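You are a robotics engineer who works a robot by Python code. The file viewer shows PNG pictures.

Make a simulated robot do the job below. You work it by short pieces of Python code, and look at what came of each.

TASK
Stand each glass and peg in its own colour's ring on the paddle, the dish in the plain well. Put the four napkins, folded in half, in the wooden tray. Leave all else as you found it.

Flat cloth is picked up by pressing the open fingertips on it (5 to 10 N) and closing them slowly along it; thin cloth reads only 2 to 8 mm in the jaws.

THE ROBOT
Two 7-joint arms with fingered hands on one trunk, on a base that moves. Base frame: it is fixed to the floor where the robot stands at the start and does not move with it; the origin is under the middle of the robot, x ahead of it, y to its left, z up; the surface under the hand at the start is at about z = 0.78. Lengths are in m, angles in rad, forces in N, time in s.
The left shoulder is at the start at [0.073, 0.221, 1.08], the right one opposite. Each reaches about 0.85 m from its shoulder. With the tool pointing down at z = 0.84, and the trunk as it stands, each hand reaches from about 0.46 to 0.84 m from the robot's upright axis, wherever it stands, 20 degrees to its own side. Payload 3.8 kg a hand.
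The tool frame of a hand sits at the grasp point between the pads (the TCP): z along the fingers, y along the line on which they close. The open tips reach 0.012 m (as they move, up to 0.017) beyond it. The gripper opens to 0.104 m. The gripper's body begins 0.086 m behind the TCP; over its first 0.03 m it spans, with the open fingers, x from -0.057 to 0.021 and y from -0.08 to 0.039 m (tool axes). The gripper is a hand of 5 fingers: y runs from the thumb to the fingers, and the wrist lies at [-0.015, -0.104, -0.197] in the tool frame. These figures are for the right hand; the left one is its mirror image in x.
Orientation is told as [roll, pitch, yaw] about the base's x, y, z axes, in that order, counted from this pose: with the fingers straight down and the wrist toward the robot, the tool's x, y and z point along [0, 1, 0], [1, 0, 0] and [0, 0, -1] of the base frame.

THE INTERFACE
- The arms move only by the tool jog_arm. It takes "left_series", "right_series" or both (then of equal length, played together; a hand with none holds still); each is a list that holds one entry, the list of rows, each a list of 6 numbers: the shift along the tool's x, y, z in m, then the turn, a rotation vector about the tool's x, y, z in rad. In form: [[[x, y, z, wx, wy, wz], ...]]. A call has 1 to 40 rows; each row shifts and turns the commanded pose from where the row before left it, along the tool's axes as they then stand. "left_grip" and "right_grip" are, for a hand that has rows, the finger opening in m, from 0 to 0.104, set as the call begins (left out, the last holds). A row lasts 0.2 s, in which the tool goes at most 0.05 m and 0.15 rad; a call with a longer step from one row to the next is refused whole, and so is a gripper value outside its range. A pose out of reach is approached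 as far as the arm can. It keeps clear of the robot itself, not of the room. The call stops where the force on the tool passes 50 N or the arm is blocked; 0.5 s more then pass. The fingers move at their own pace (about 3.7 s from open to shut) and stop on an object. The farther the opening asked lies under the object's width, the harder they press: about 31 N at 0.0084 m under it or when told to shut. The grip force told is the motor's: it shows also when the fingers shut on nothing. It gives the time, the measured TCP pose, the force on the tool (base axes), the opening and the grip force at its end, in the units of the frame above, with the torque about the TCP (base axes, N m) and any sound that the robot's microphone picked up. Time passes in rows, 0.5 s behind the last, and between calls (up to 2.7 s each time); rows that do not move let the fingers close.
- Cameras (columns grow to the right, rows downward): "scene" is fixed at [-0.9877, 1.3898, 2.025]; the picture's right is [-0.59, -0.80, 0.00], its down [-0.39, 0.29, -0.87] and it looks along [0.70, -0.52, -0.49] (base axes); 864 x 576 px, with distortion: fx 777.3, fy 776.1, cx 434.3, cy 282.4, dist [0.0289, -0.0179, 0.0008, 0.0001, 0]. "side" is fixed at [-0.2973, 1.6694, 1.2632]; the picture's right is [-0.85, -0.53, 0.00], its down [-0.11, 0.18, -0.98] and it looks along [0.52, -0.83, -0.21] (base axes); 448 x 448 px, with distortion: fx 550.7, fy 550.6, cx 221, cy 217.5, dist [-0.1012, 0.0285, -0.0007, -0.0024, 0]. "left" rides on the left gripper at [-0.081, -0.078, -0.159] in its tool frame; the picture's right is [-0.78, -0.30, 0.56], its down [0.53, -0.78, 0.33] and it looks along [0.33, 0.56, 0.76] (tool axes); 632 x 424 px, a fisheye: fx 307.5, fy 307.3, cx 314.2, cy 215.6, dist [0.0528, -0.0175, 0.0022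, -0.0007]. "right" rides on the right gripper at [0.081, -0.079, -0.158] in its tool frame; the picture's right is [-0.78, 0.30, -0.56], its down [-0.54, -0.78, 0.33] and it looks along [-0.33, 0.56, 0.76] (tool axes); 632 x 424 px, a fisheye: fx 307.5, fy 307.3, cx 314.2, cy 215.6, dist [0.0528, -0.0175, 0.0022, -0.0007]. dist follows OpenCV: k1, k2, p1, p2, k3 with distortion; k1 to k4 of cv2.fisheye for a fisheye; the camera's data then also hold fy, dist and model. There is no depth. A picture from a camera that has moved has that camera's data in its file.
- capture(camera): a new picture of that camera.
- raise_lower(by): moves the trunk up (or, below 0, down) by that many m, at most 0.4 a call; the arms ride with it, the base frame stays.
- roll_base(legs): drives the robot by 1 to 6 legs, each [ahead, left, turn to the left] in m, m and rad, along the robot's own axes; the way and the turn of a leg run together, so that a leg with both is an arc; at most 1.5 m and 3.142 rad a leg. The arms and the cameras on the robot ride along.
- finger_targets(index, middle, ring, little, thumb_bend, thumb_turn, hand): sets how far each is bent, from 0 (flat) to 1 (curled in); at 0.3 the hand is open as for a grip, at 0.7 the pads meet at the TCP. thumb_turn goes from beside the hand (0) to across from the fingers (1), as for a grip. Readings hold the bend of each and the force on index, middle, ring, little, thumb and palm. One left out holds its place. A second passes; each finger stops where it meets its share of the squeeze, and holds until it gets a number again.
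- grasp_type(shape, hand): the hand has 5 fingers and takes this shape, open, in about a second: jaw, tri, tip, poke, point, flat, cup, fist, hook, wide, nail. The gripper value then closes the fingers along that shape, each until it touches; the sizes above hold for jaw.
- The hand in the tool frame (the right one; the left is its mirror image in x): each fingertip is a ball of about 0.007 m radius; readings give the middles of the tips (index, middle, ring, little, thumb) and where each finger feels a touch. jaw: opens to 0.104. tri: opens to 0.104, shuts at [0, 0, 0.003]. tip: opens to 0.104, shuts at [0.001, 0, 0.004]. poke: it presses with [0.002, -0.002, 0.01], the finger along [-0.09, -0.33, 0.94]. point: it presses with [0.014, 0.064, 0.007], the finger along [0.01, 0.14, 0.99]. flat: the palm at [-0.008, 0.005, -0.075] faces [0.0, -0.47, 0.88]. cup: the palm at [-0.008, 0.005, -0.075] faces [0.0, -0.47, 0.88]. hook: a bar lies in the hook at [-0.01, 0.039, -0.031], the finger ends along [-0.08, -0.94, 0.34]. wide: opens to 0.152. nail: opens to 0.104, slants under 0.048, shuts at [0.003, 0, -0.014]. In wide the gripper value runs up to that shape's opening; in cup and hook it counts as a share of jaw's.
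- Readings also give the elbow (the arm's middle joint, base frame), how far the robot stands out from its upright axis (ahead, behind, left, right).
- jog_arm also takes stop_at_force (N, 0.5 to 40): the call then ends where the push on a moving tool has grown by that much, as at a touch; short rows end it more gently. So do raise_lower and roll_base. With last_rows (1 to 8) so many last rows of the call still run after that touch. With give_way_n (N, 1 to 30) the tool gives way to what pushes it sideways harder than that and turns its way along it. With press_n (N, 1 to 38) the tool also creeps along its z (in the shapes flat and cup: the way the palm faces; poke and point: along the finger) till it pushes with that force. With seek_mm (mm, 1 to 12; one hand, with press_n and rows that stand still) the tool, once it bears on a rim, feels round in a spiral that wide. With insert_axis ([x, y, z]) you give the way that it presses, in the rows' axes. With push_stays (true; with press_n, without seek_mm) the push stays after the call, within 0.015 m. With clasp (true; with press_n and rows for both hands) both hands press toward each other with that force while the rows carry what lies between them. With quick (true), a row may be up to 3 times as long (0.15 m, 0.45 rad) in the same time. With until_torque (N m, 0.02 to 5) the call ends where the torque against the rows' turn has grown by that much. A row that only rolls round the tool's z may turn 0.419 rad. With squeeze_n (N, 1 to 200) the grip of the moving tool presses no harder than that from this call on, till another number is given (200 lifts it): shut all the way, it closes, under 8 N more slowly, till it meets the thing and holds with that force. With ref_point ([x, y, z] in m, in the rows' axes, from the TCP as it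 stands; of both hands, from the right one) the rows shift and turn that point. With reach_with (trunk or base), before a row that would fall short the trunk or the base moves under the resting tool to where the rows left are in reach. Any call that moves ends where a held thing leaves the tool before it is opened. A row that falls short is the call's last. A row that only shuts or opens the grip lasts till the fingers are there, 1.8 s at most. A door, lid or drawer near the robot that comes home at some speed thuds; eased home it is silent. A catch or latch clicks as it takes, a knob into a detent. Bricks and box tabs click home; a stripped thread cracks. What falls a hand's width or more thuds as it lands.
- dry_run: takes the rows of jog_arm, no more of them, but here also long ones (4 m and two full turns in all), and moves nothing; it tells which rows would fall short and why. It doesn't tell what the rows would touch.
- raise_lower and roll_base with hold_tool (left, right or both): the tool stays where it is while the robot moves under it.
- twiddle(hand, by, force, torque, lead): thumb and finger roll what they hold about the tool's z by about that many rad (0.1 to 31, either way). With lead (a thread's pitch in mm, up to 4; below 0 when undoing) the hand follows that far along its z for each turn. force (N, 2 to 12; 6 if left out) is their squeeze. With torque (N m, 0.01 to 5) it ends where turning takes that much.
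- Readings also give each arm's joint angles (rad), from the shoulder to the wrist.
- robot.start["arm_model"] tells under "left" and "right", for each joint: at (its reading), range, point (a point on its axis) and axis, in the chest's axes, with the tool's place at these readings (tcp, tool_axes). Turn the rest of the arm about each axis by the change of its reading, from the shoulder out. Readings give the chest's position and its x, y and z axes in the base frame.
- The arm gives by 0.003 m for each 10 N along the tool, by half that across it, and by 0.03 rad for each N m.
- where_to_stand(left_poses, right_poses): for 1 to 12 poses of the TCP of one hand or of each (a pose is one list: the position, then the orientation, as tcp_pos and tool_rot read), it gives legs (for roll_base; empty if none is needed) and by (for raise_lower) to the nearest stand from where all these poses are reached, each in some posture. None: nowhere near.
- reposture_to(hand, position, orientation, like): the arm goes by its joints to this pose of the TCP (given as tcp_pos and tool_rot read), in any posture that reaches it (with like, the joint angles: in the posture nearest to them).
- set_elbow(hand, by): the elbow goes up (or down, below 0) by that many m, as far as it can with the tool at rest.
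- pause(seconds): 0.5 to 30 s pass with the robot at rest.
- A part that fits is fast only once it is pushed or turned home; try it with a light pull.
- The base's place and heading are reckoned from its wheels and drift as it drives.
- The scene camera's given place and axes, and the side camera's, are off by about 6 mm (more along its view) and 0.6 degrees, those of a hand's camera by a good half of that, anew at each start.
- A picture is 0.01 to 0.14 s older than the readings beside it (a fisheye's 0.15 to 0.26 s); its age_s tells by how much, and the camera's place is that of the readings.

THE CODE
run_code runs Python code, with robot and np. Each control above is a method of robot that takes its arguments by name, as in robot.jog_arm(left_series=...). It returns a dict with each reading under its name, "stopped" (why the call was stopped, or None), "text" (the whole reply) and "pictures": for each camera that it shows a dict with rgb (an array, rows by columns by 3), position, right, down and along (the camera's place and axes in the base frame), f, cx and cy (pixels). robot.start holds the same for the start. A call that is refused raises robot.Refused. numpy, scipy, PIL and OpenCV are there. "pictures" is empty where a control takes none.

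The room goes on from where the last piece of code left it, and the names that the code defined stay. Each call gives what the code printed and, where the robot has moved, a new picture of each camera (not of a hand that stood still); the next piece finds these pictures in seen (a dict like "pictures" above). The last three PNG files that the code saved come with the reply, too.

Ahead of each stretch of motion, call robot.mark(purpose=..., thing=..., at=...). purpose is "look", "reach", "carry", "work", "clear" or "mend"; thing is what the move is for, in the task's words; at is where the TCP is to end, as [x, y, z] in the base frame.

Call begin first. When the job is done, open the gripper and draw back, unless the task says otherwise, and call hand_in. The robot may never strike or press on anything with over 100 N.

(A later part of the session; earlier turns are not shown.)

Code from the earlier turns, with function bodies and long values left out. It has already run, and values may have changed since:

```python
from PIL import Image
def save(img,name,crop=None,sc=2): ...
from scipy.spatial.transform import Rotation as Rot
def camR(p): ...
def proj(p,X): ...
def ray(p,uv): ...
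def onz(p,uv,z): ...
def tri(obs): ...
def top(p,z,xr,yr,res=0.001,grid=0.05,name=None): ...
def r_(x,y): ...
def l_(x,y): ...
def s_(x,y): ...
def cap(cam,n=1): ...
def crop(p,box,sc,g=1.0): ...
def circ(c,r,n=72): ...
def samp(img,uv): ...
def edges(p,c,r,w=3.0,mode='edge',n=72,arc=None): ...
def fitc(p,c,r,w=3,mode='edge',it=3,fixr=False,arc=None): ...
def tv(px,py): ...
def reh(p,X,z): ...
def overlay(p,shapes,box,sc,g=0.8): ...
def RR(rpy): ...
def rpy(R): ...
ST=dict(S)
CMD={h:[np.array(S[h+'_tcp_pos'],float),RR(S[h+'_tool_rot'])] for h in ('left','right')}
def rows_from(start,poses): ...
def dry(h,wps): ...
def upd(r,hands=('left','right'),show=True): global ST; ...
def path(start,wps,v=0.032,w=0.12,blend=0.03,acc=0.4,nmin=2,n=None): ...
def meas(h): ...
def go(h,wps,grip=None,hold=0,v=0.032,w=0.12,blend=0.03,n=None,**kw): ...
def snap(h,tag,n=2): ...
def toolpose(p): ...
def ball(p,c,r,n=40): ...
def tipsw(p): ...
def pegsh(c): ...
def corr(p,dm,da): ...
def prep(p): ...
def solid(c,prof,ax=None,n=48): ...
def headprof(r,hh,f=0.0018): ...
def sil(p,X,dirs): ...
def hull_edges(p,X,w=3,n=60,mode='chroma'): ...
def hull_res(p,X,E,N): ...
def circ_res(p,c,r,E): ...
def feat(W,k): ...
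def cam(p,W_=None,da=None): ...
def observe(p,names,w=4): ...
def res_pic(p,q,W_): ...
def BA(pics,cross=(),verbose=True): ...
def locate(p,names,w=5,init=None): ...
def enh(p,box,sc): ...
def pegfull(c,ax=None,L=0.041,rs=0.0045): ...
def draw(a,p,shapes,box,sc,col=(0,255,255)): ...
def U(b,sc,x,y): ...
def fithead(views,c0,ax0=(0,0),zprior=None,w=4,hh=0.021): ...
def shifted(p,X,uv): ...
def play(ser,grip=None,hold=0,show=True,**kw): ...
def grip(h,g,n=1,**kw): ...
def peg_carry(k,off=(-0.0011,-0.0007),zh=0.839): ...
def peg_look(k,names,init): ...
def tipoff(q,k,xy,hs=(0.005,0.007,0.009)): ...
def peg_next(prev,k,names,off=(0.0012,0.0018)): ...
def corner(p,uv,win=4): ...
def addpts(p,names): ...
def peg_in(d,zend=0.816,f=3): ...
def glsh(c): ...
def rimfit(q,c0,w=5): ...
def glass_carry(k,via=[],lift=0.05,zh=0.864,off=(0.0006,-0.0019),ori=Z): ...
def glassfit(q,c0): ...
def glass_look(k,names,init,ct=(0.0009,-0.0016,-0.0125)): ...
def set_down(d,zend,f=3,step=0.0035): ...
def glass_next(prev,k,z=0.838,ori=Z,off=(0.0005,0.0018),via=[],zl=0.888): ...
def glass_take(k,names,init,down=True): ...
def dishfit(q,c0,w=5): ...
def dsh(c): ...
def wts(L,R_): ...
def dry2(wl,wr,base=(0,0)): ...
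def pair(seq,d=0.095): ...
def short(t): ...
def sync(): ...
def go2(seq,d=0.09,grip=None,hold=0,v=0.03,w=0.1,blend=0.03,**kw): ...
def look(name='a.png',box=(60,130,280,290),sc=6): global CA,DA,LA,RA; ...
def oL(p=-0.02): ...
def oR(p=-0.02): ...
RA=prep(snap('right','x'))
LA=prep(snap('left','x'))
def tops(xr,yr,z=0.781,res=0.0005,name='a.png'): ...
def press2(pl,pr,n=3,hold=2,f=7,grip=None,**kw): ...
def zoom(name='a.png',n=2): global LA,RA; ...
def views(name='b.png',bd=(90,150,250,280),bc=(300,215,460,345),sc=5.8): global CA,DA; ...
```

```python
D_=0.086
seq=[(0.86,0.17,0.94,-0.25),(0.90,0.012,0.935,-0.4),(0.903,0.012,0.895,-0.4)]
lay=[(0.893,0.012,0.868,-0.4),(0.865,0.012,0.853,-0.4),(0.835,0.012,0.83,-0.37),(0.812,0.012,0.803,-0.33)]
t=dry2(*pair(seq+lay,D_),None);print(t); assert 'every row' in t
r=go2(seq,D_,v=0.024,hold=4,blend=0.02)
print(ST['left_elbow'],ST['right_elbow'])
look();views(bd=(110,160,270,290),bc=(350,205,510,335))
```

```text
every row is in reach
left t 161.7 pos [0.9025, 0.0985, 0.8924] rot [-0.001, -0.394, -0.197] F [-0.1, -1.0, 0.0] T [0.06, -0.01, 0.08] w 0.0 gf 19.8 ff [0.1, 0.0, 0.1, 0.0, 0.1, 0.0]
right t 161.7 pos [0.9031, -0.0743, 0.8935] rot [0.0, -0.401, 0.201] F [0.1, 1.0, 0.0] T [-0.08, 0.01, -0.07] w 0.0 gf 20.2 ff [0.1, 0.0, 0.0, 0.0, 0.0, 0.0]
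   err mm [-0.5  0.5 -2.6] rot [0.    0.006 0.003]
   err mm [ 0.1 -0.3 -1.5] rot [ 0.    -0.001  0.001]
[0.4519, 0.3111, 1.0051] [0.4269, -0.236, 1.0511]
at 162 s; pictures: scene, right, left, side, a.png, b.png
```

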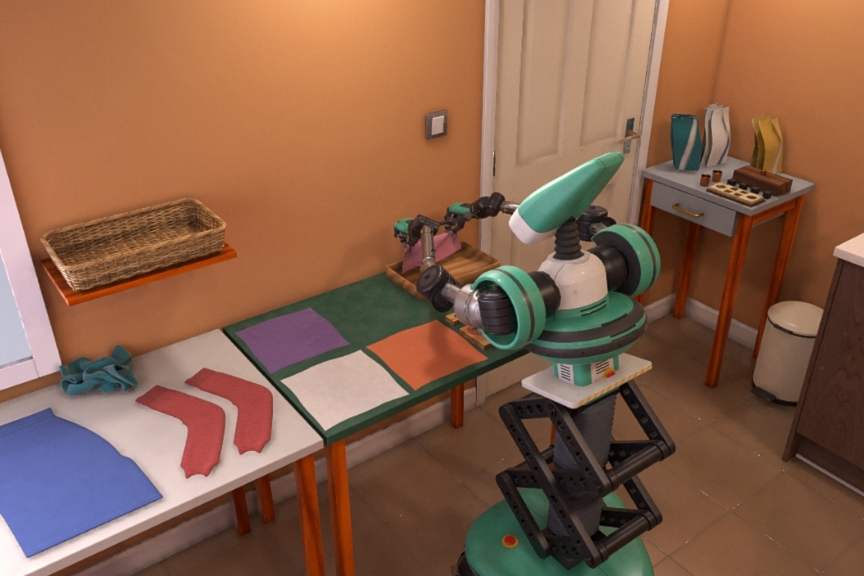

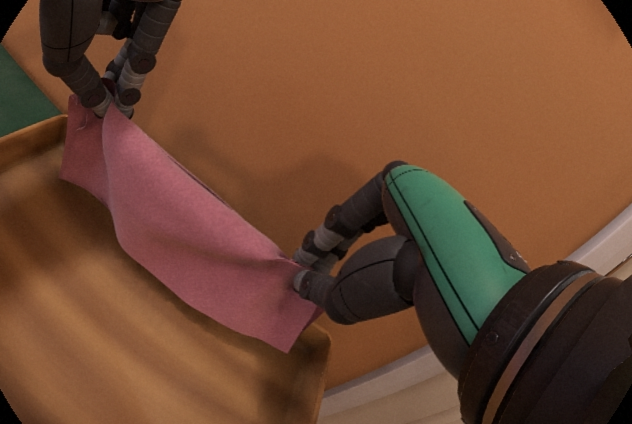

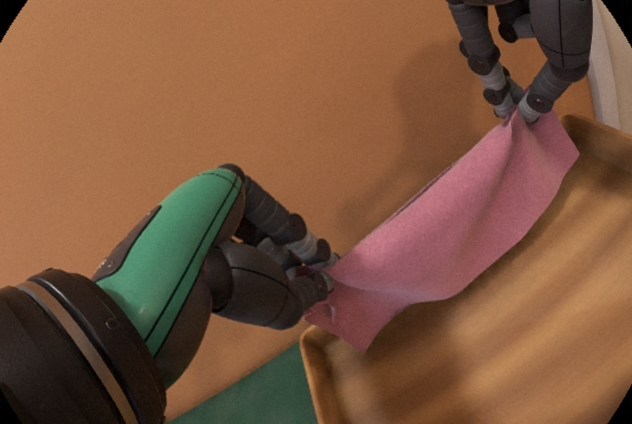

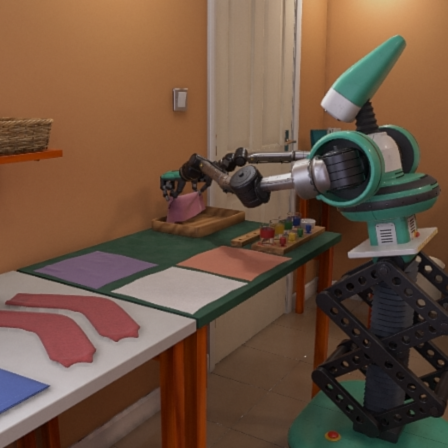

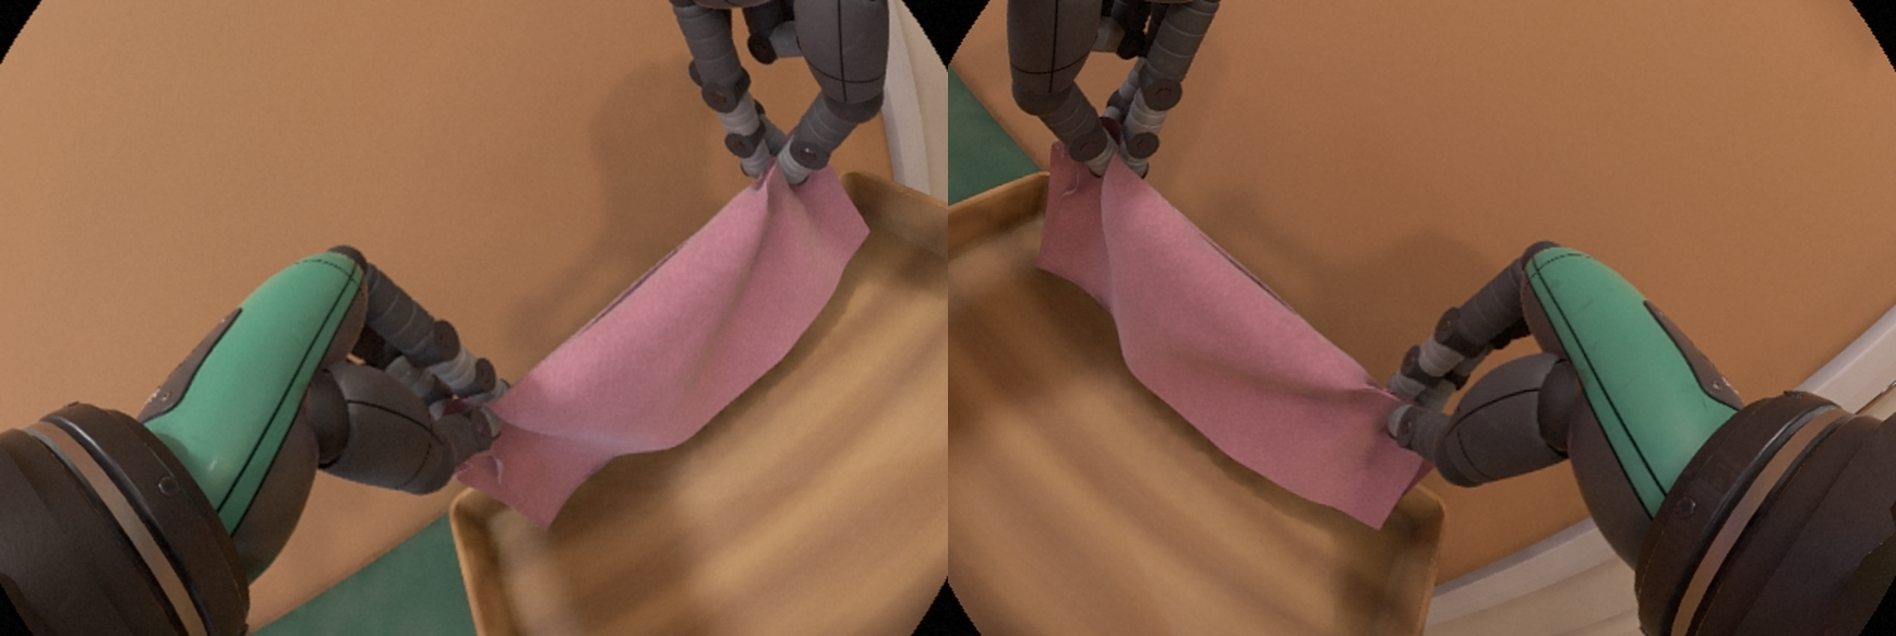

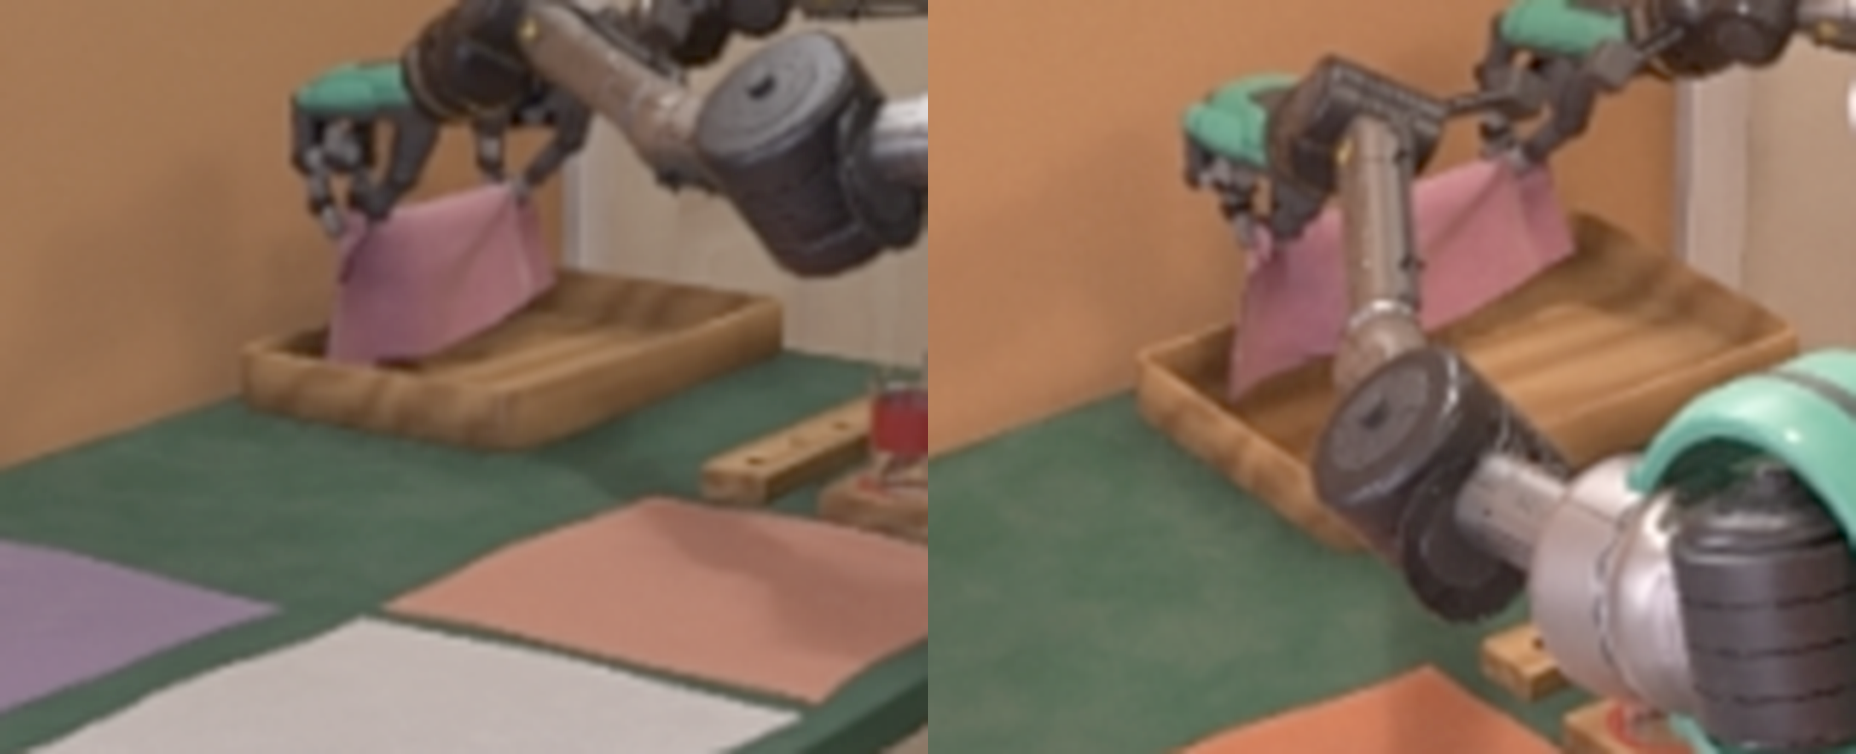

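```python
def st(l,r,sc=1.5,ox=948):
    return tri([(cam(LA),(np.array(l)+.5)/sc-.5),(cam(RA),(np.array(r)-[ox,0]+.5)/sc-.5)])
print('left corner',st((548,528),(1038,268)))
print('right corner',st((869,232),(1382,529)))
print('mid bulge',st((675,447),(1130,372)))
print('top',st((640,283),(1240,262)))
Image.fromarray(np.hstack([crop(LA,(280,80,600,380),3,0.7),crop(RA,(30,80,350,380),3,0.7)])).save('a.png')
```

```text
left corner (array([0.8979, 0.1238, 0.7943]), [array([-0.7, -1.2]), array([-1.,  1.])])
right corner (array([ 0.8981, -0.1184,  0.812 ]), [array([-2. , -2.5]), array([-2. ,  2.5])])
mid bulge (array([0.8951, 0.0412, 0.7898]), [array([-0.8, -1.2]), array([-1. ,  1.1])])
top (array([0.884 , 0.0148, 0.9049]), [array([-2.7, -3.7]), array([-3.2,  3.2])])
at 162 s; pictures: a.png
```

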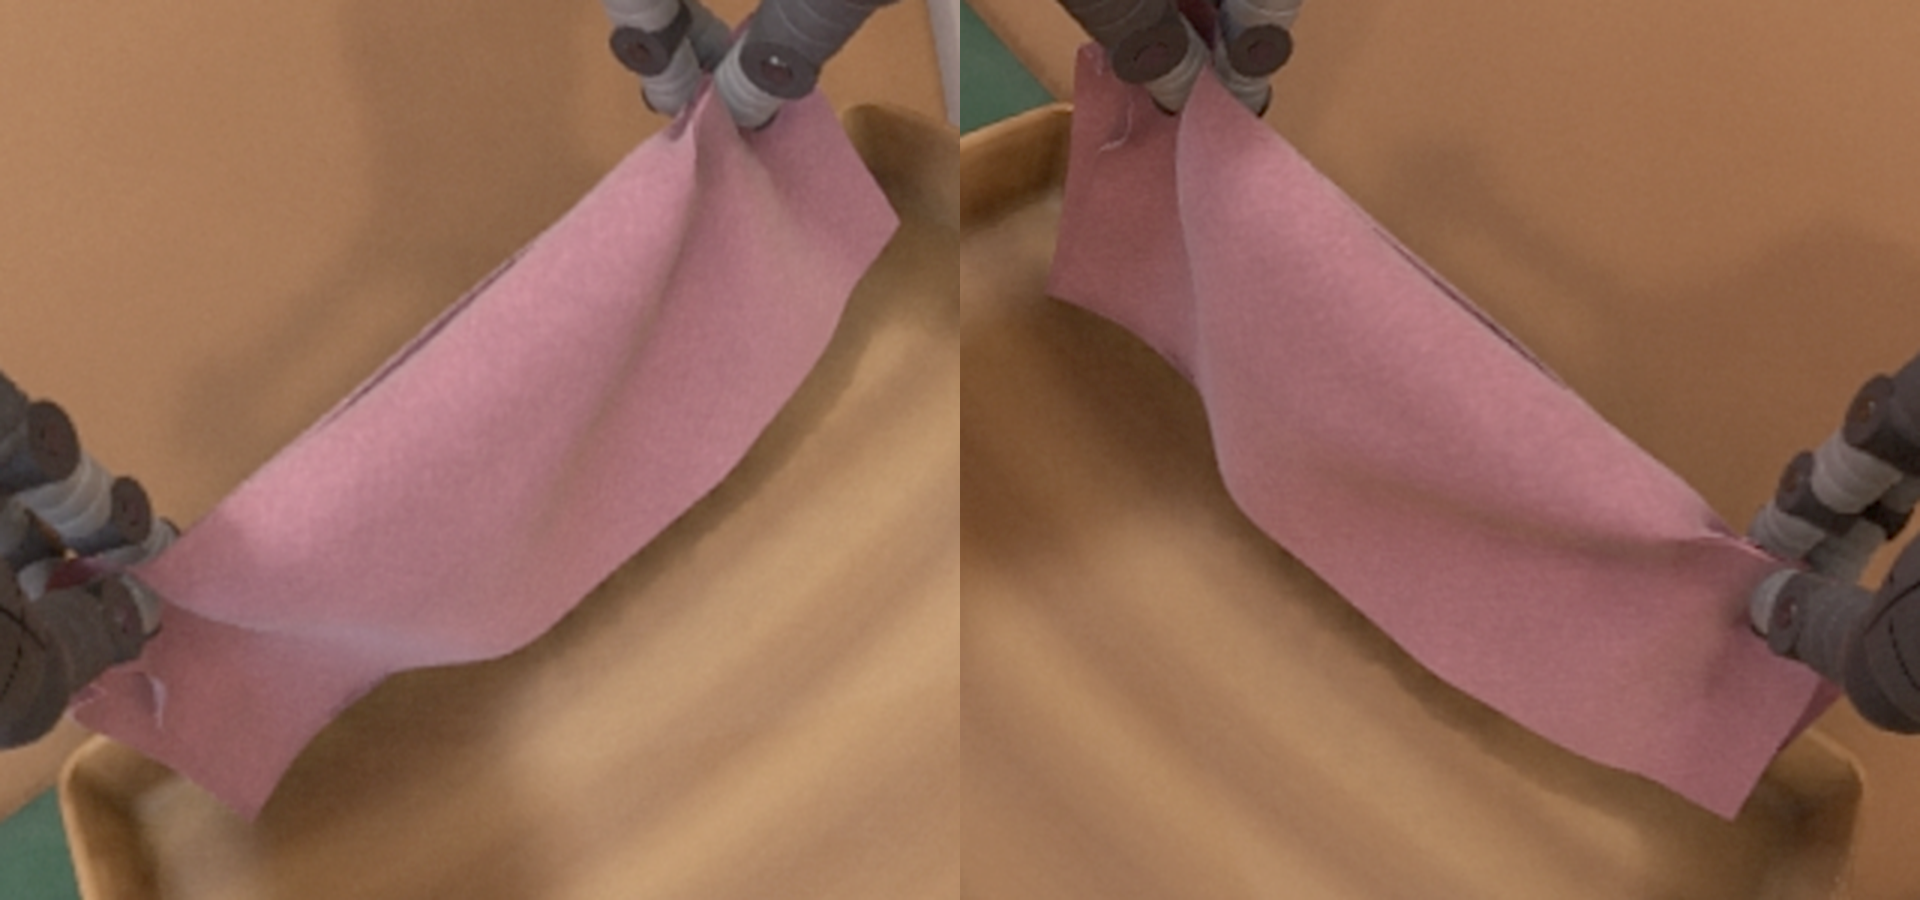

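```python
lay=[(0.885,0.014,0.877,-0.4),(0.855,0.014,0.859,-0.4),(0.822,0.014,0.833,-0.38),(0.798,0.014,0.805,-0.36)]
r=go2(lay,D_,v=0.012,hold=2,blend=0.015)
print(ST['left_elbow'],ST['right_elbow'])
look();views(bd=(110,160,270,290),bc=(350,205,510,335))
tops((0.70,0.98),(-0.19,0.21),z=0.788,res=0.00045,name='c.png')
```

```text
left t 165.0 pos [0.7975, 0.1003, 0.8037] rot [0.002, -0.363, -0.199] F [0.2, -1.0, 1.4] T [0.06, 0.0, 0.05] w 0.0 gf 19.6 ff [0.0, 0.1, 0.0, 0.1, 0.1, 0.0]
right t 165.0 pos [0.7981, -0.072, 0.8047] rot [-0.004, -0.361, 0.199] F [0.7, 1.0, 1.2] T [-0.03, 0.03, -0.02] w 0.0 gf 20.0 ff [0.0, 0.0, 0.1, 0.0, 0.0, 0.0]
   err mm [-0.5  0.3 -1.3] rot [ 0.001 -0.003  0.002]
   err mm [ 0.1 -0.  -0.3] rot [-0.003 -0.002 -0.002]
[0.408, 0.3829, 0.914] [0.3691, -0.302, 1.012]
at 165 s; pictures: scene, right, left, side, a.png, b.png, c.png
```

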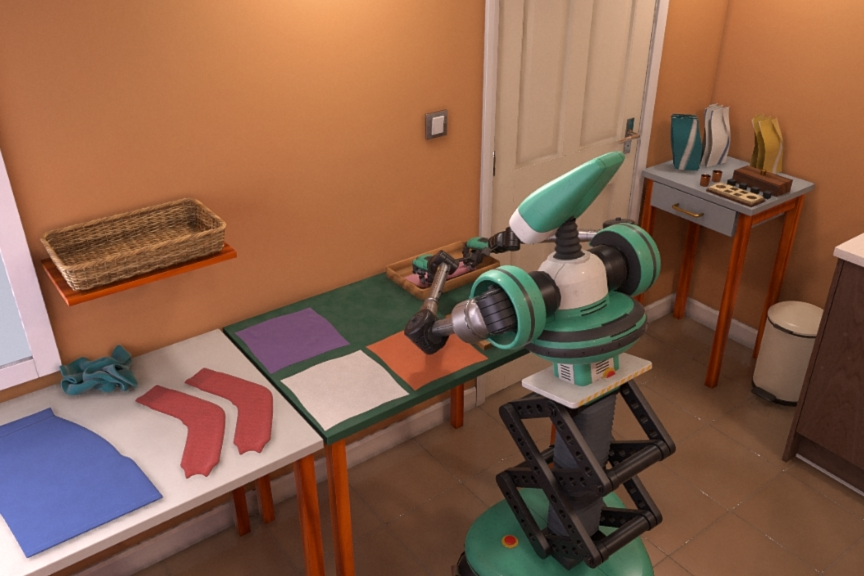

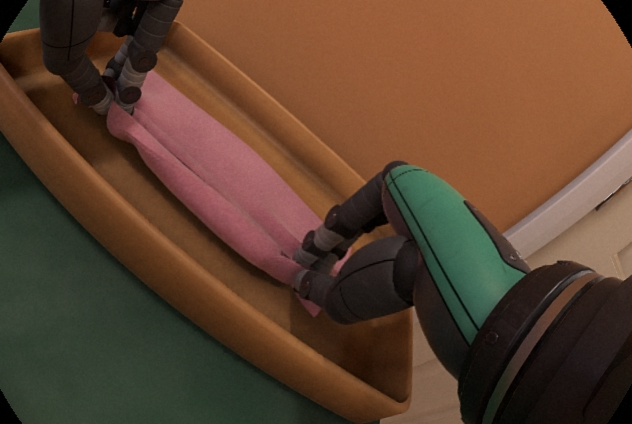

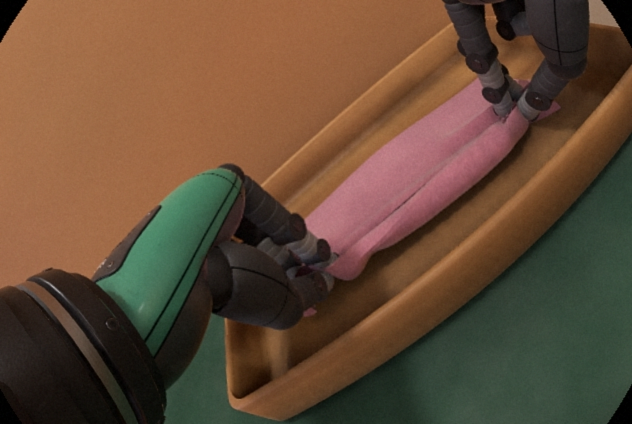

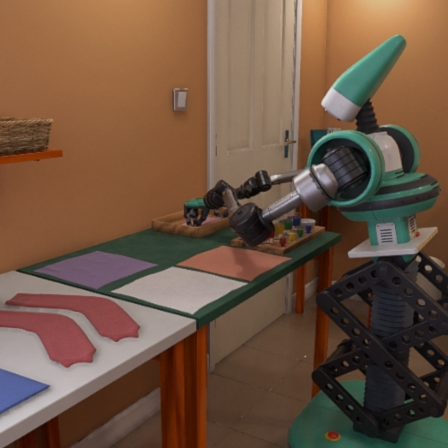

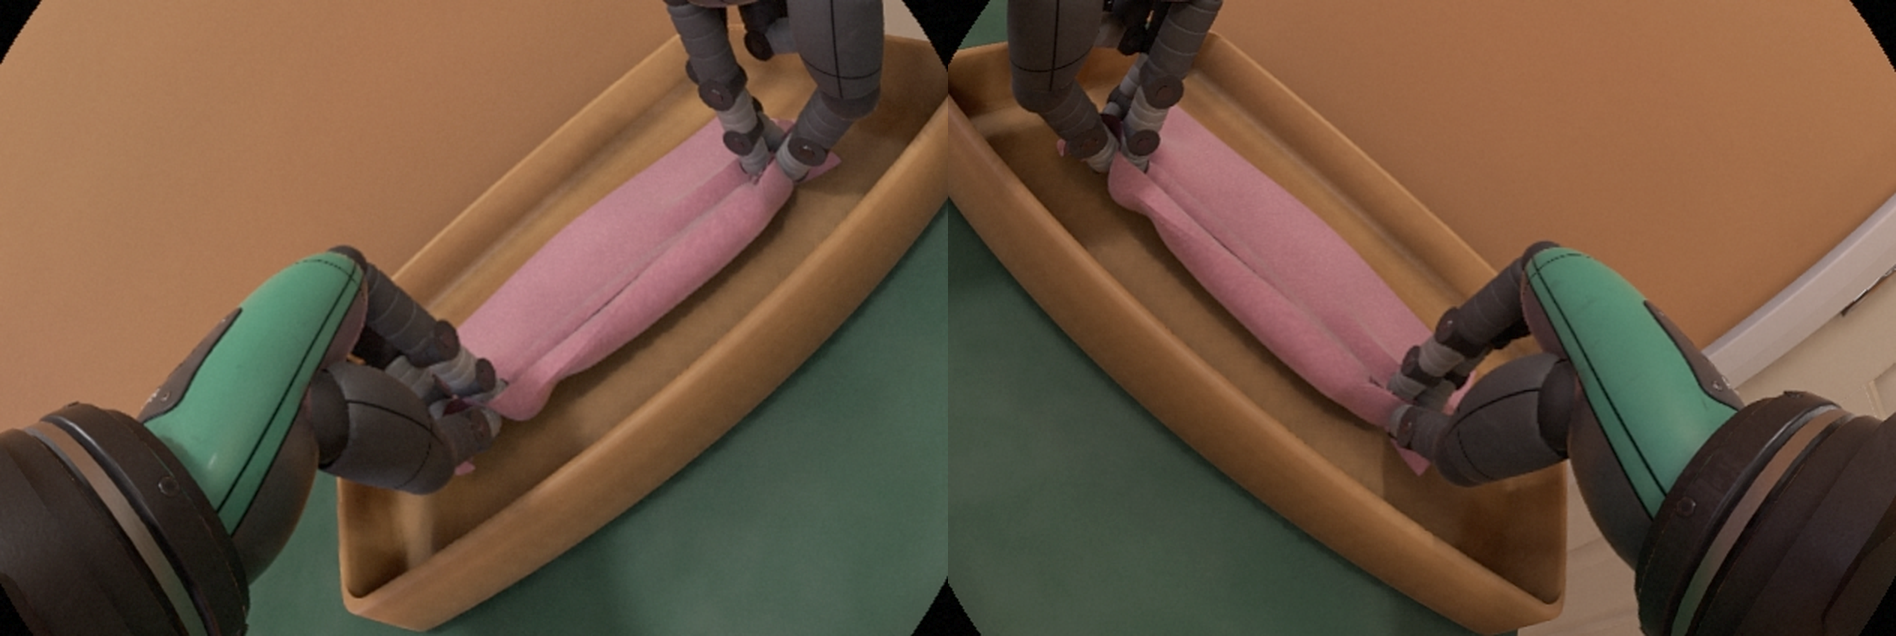

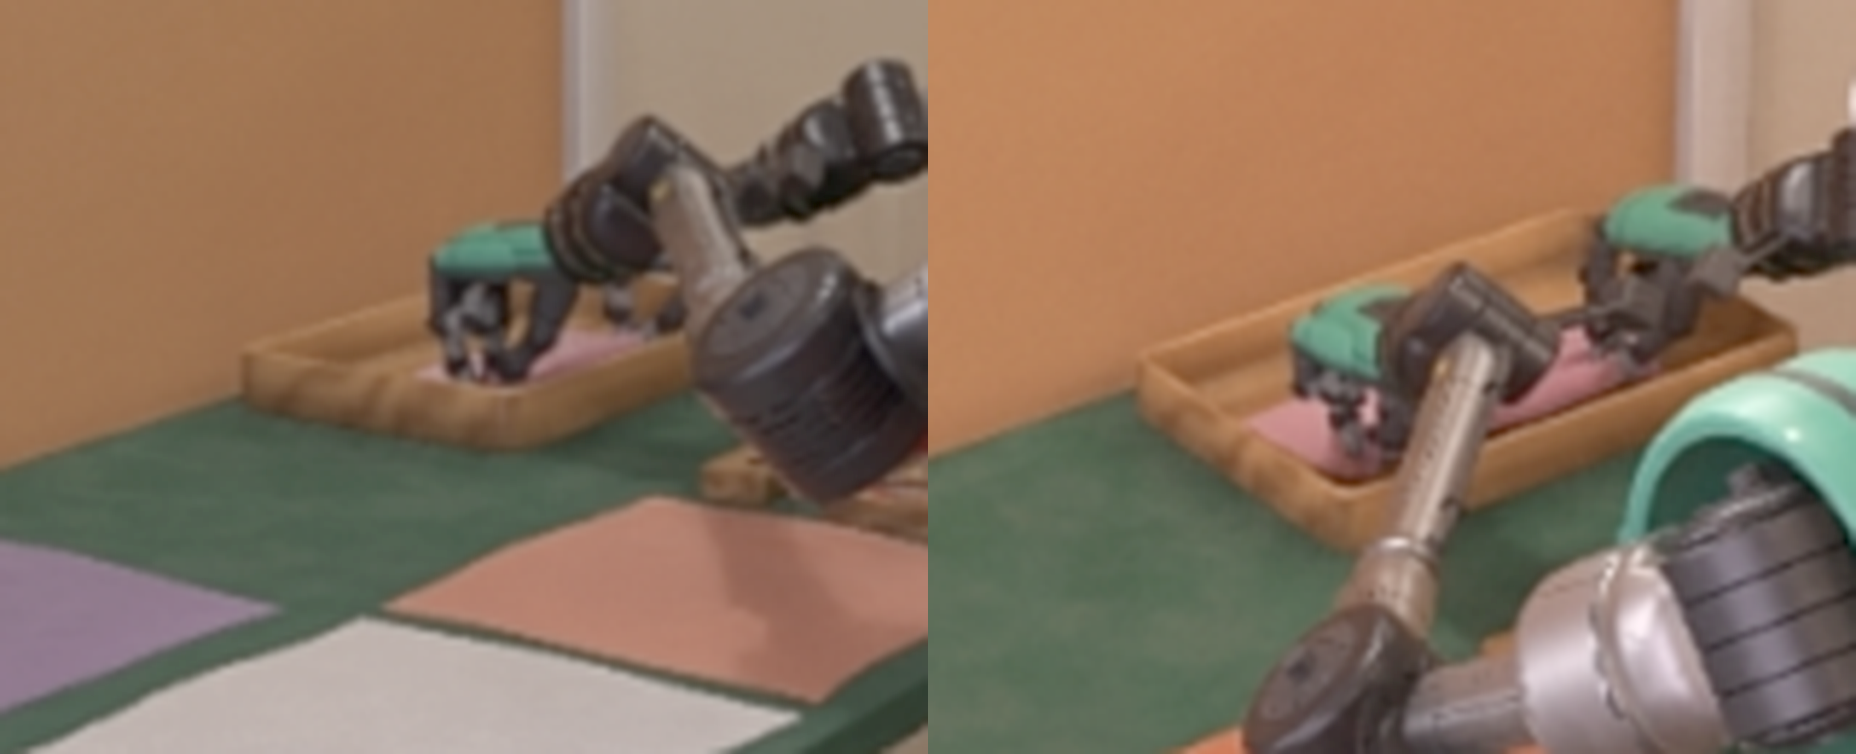

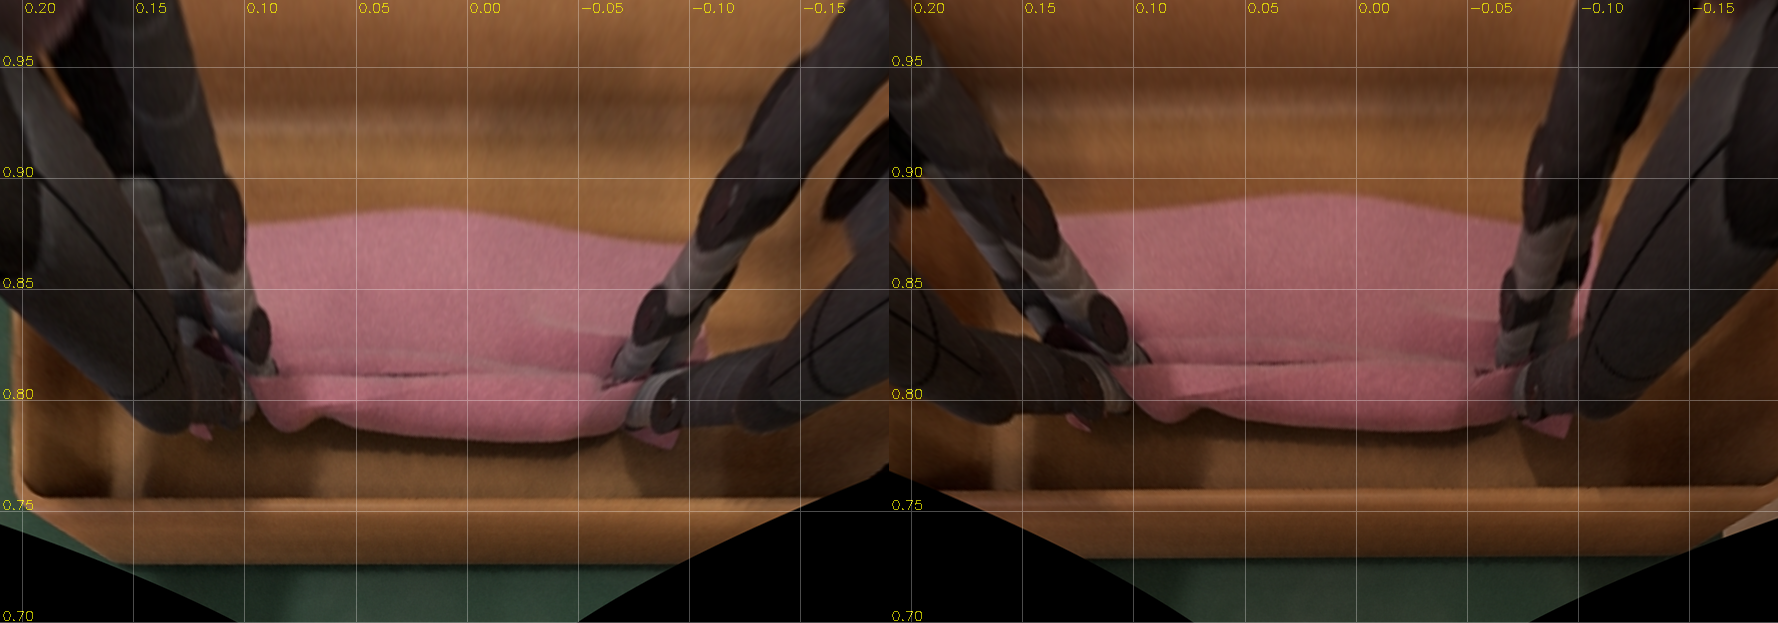

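```python
robot.mark(purpose='clear',thing='pink napkin',at=[0.77,0.014,0.87])
r=go2([(0.796,0.014,0.809,-0.36)],D_,grip=0.03,v=0.002,hold=5)
print(ST['left_fingertips'],ST['right_fingertips'])
zoom();views(bd=(110,160,270,290),bc=(350,205,510,335))
tops((0.70,0.98),(-0.19,0.21),z=0.788,res=0.00045,name='c.png')
```

```text
left t 168.1 pos [0.7952, 0.1, 0.8078] rot [0.002, -0.361, -0.199] F [-0.5, -0.4, 0.0] T [0.04, -0.06, 0.06] w 0.0302 gf 0.1 ff [0.0, 0.1, 0.0, 0.0, 0.0, 0.1]
right t 168.1 pos [0.7962, -0.0722, 0.8096] rot [-0.004, -0.361, 0.2] F [0.0, 0.3, 3.8] T [-0.08, 0.11, -0.05] w 0.0313 gf 0.1 ff [0.0, 0.0, 0.1, 0.0, 0.0, 0.1]
   err mm [-0.8  0.  -1.2] rot [ 0.002 -0.001  0.002]
   err mm [ 0.2 -0.2  0.6] rot [-0.003 -0.002 -0.001]
[[-0.0085, 0.0221, 0.0041], [0.0071, 0.0217, 0.0034], [0.0244, -0.0074, -0.0547], [0.0369, -0.0093, -0.063], [0.0, -0.024, 0.0024]] [[0.0092, 0.0223, 0.0039], [-0.009, 0.0214, 0.0038], [-0.0252, -0.0072, -0.0554], [-0.0369, -0.0083, -0.0622], [-0.0002, -0.0237, 0.0027]]
at 168 s; pictures: scene, right, left, side, a.png, b.png, c.png
```

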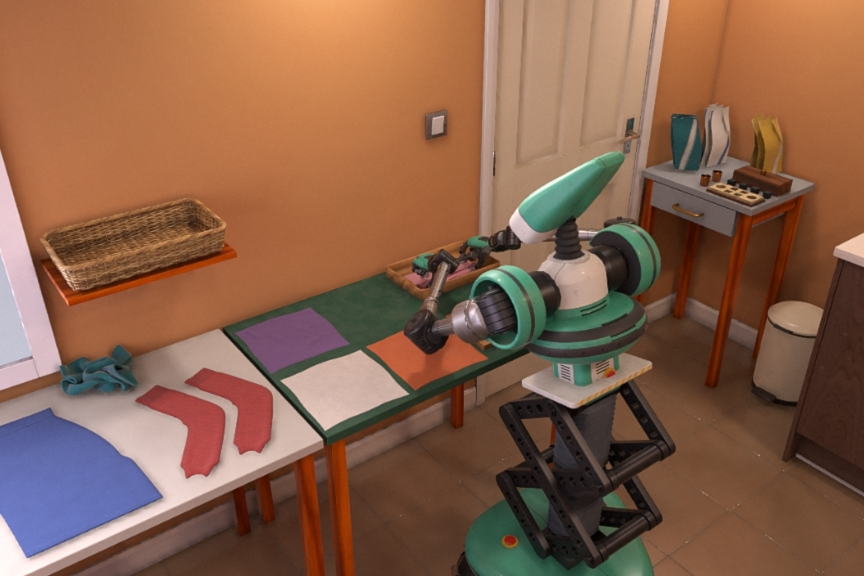

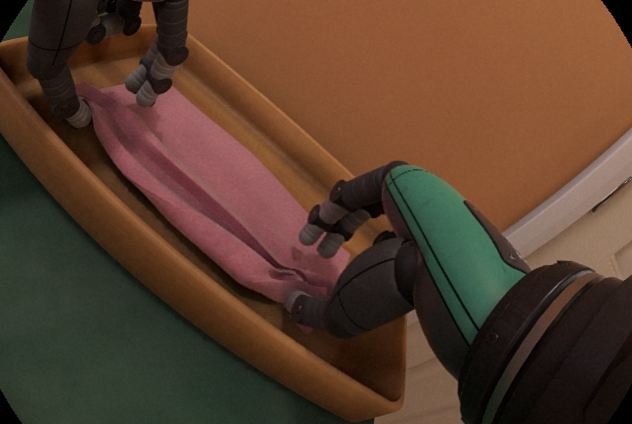

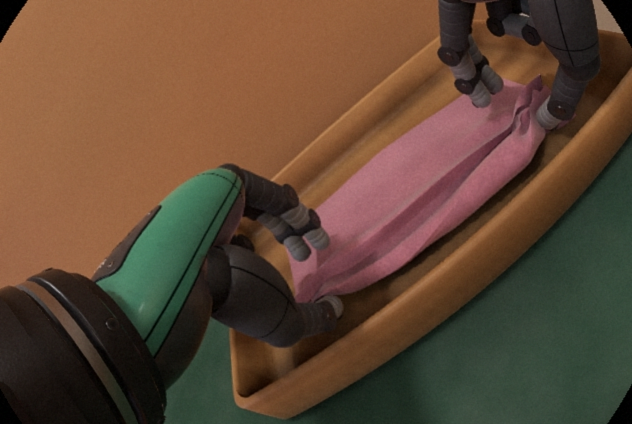

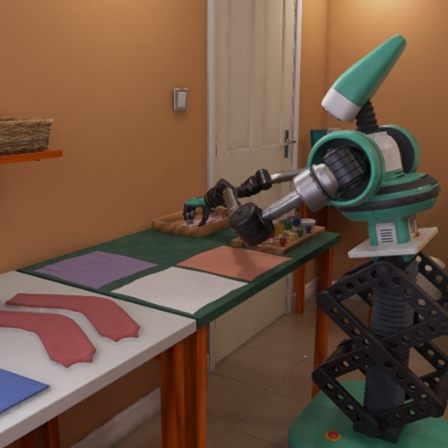

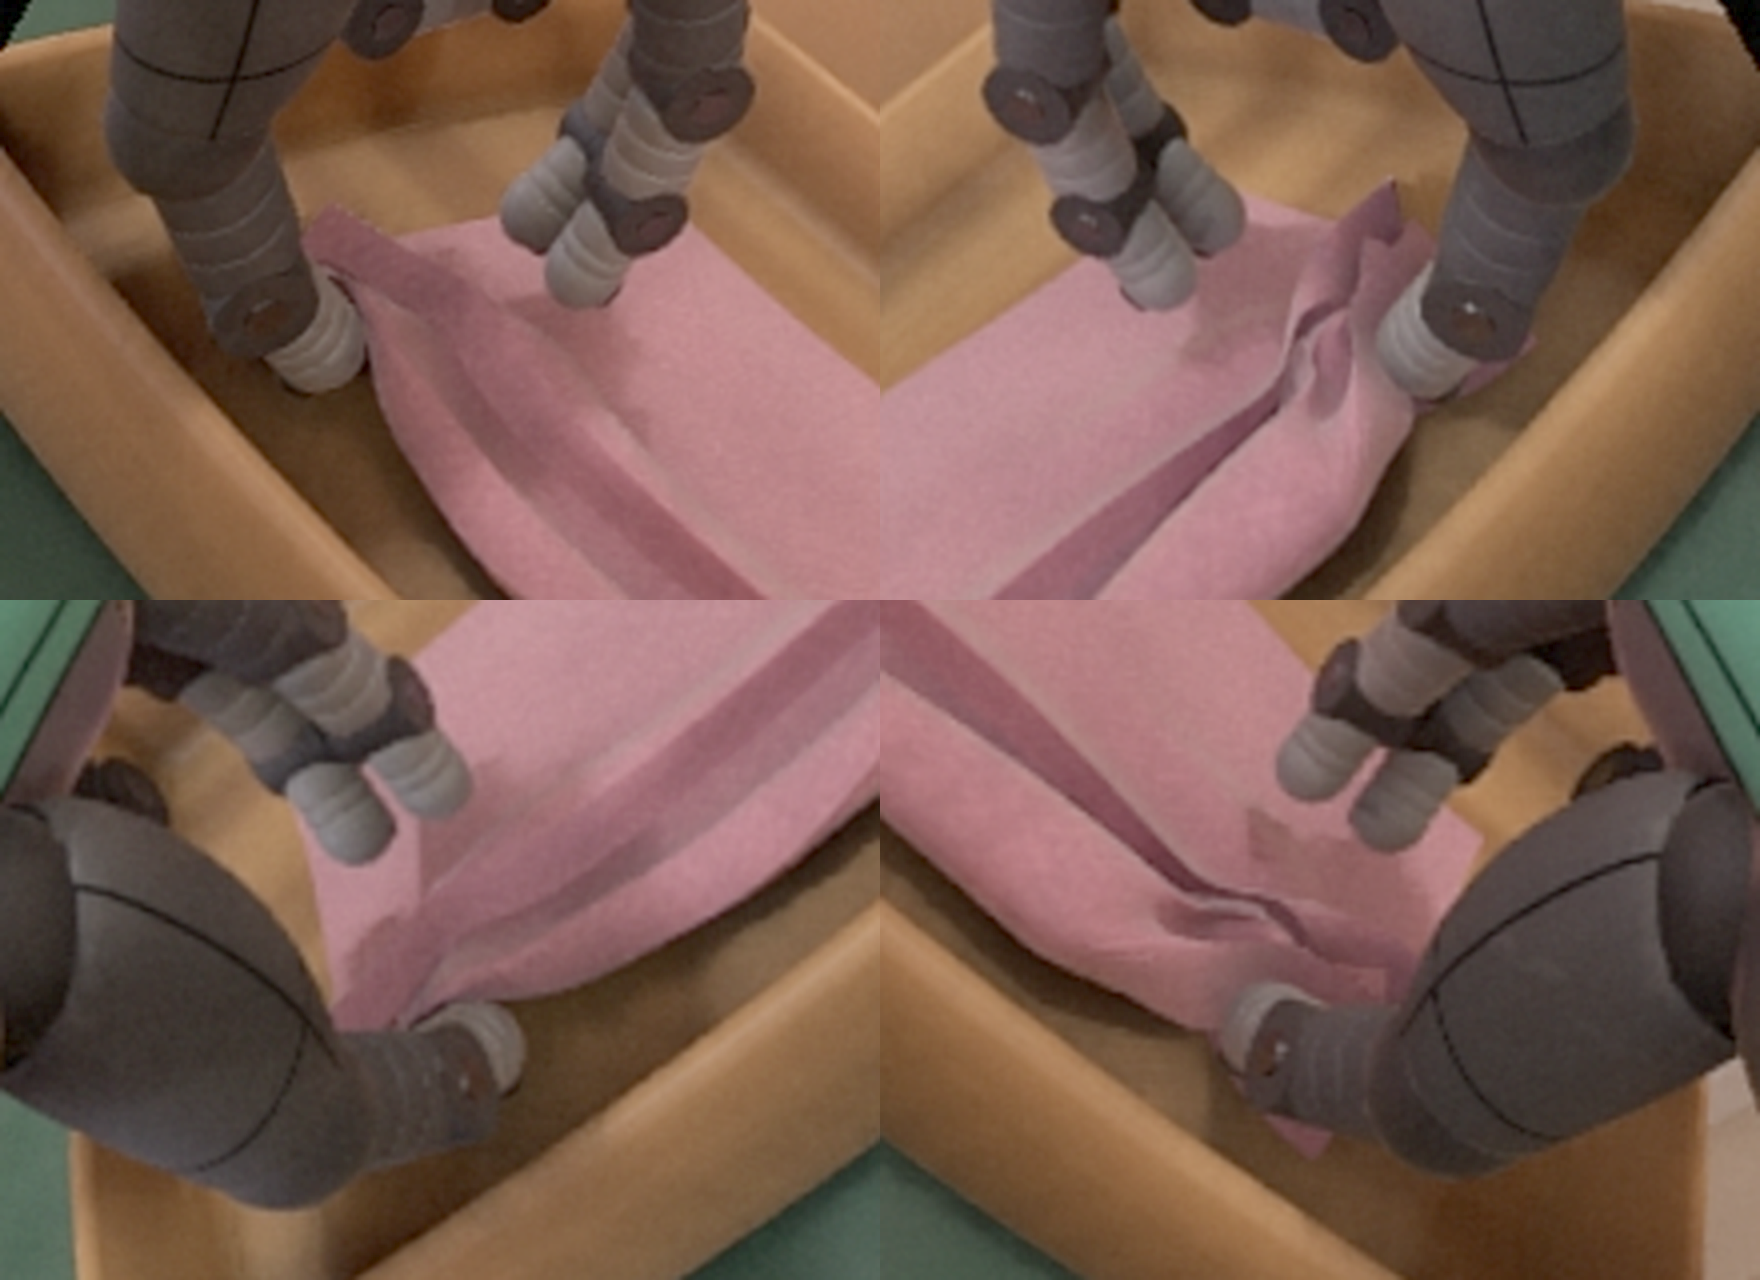

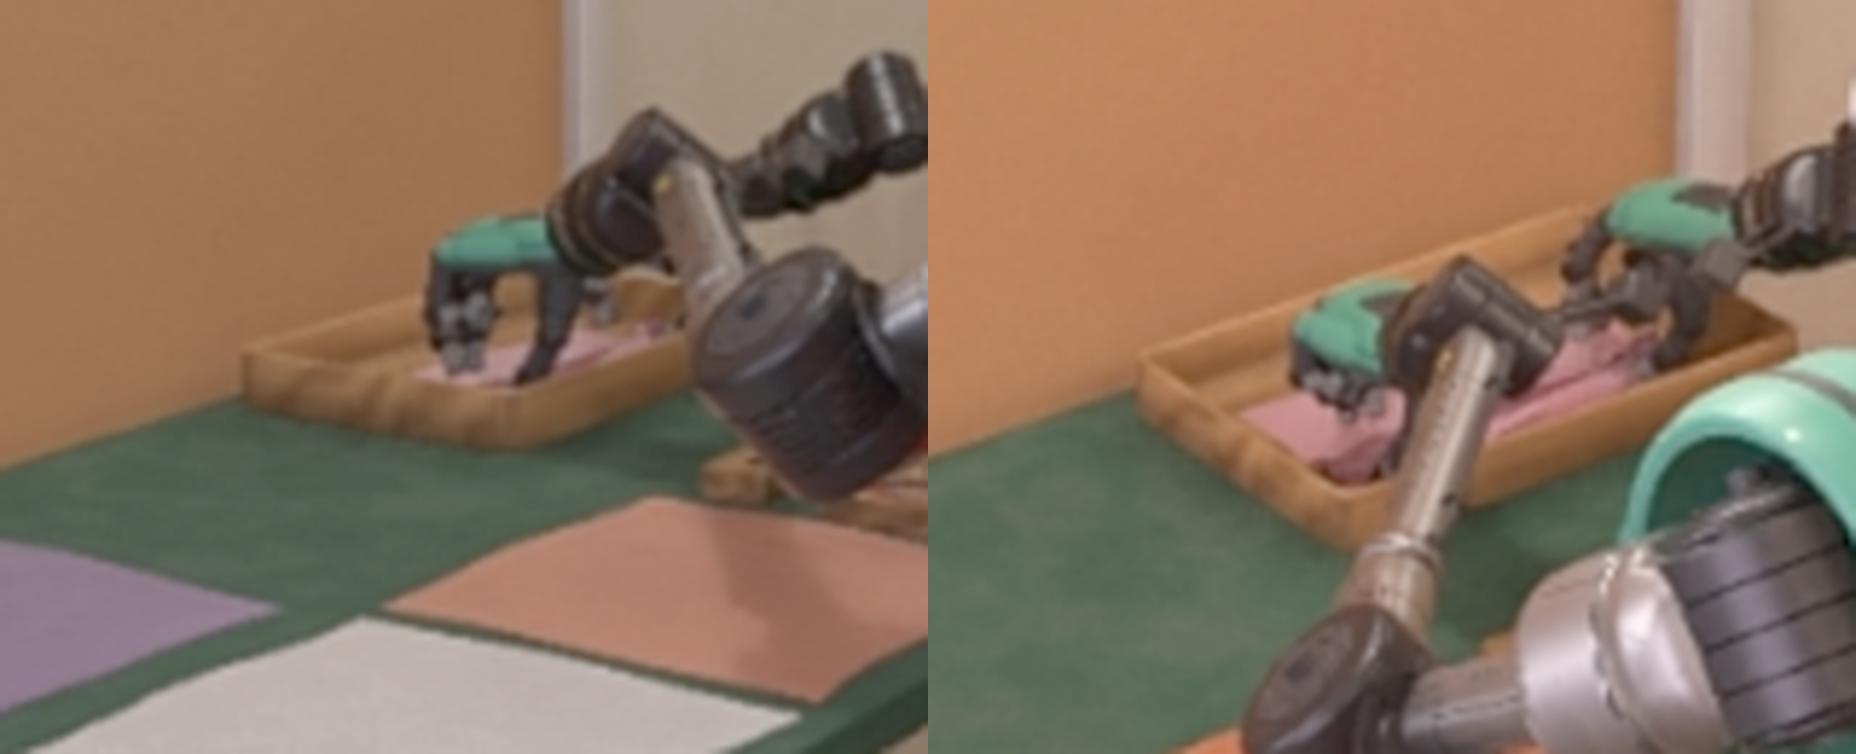

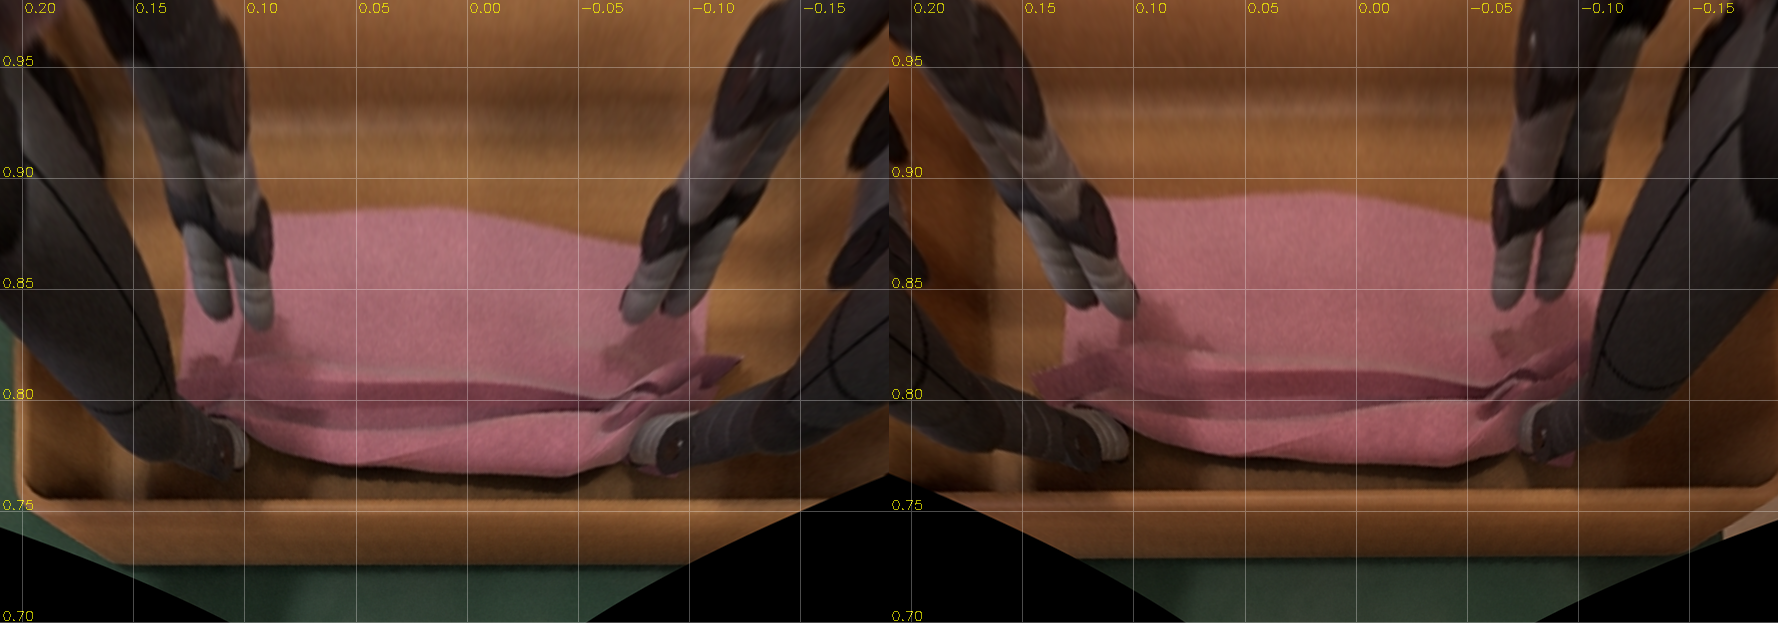

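```python
r=go2([(0.792,0.014,0.83,-0.3),(0.80,0.014,0.885,-0.02)],D_,v=0.016,w=0.07,hold=2,blend=0.01)
look();views(bd=(110,160,270,290),bc=(350,205,510,335))
tops((0.70,0.98),(-0.19,0.21),z=0.79,res=0.00045,name='c.png')
```

```text
left t 170.5 pos [0.7993, 0.0999, 0.8831] rot [0.003, -0.017, -0.197] F [0.2, -0.5, 0.1] T [0.08, 0.04, 0.04] w 0.0296 gf 0.0 ff [0.1, 0.0, 0.0, 0.0, 0.1, 0.0]
right t 170.5 pos [0.7999, -0.0717, 0.8839] rot [0.0, -0.021, 0.197] F [0.3, 0.5, -0.5] T [-0.06, 0.0, -0.03] w 0.0302 gf 0.1 ff [0.0, 0.0, 0.0, 0.0, 0.0, 0.0]
   err mm [-0.7 -0.1 -1.9] rot [0.004 0.002 0.003]
   err mm [-0.1  0.3 -1.1] rot [ 0.    -0.001 -0.003]
at 170 s; pictures: scene, right, left, side, a.png, b.png, c.png
```

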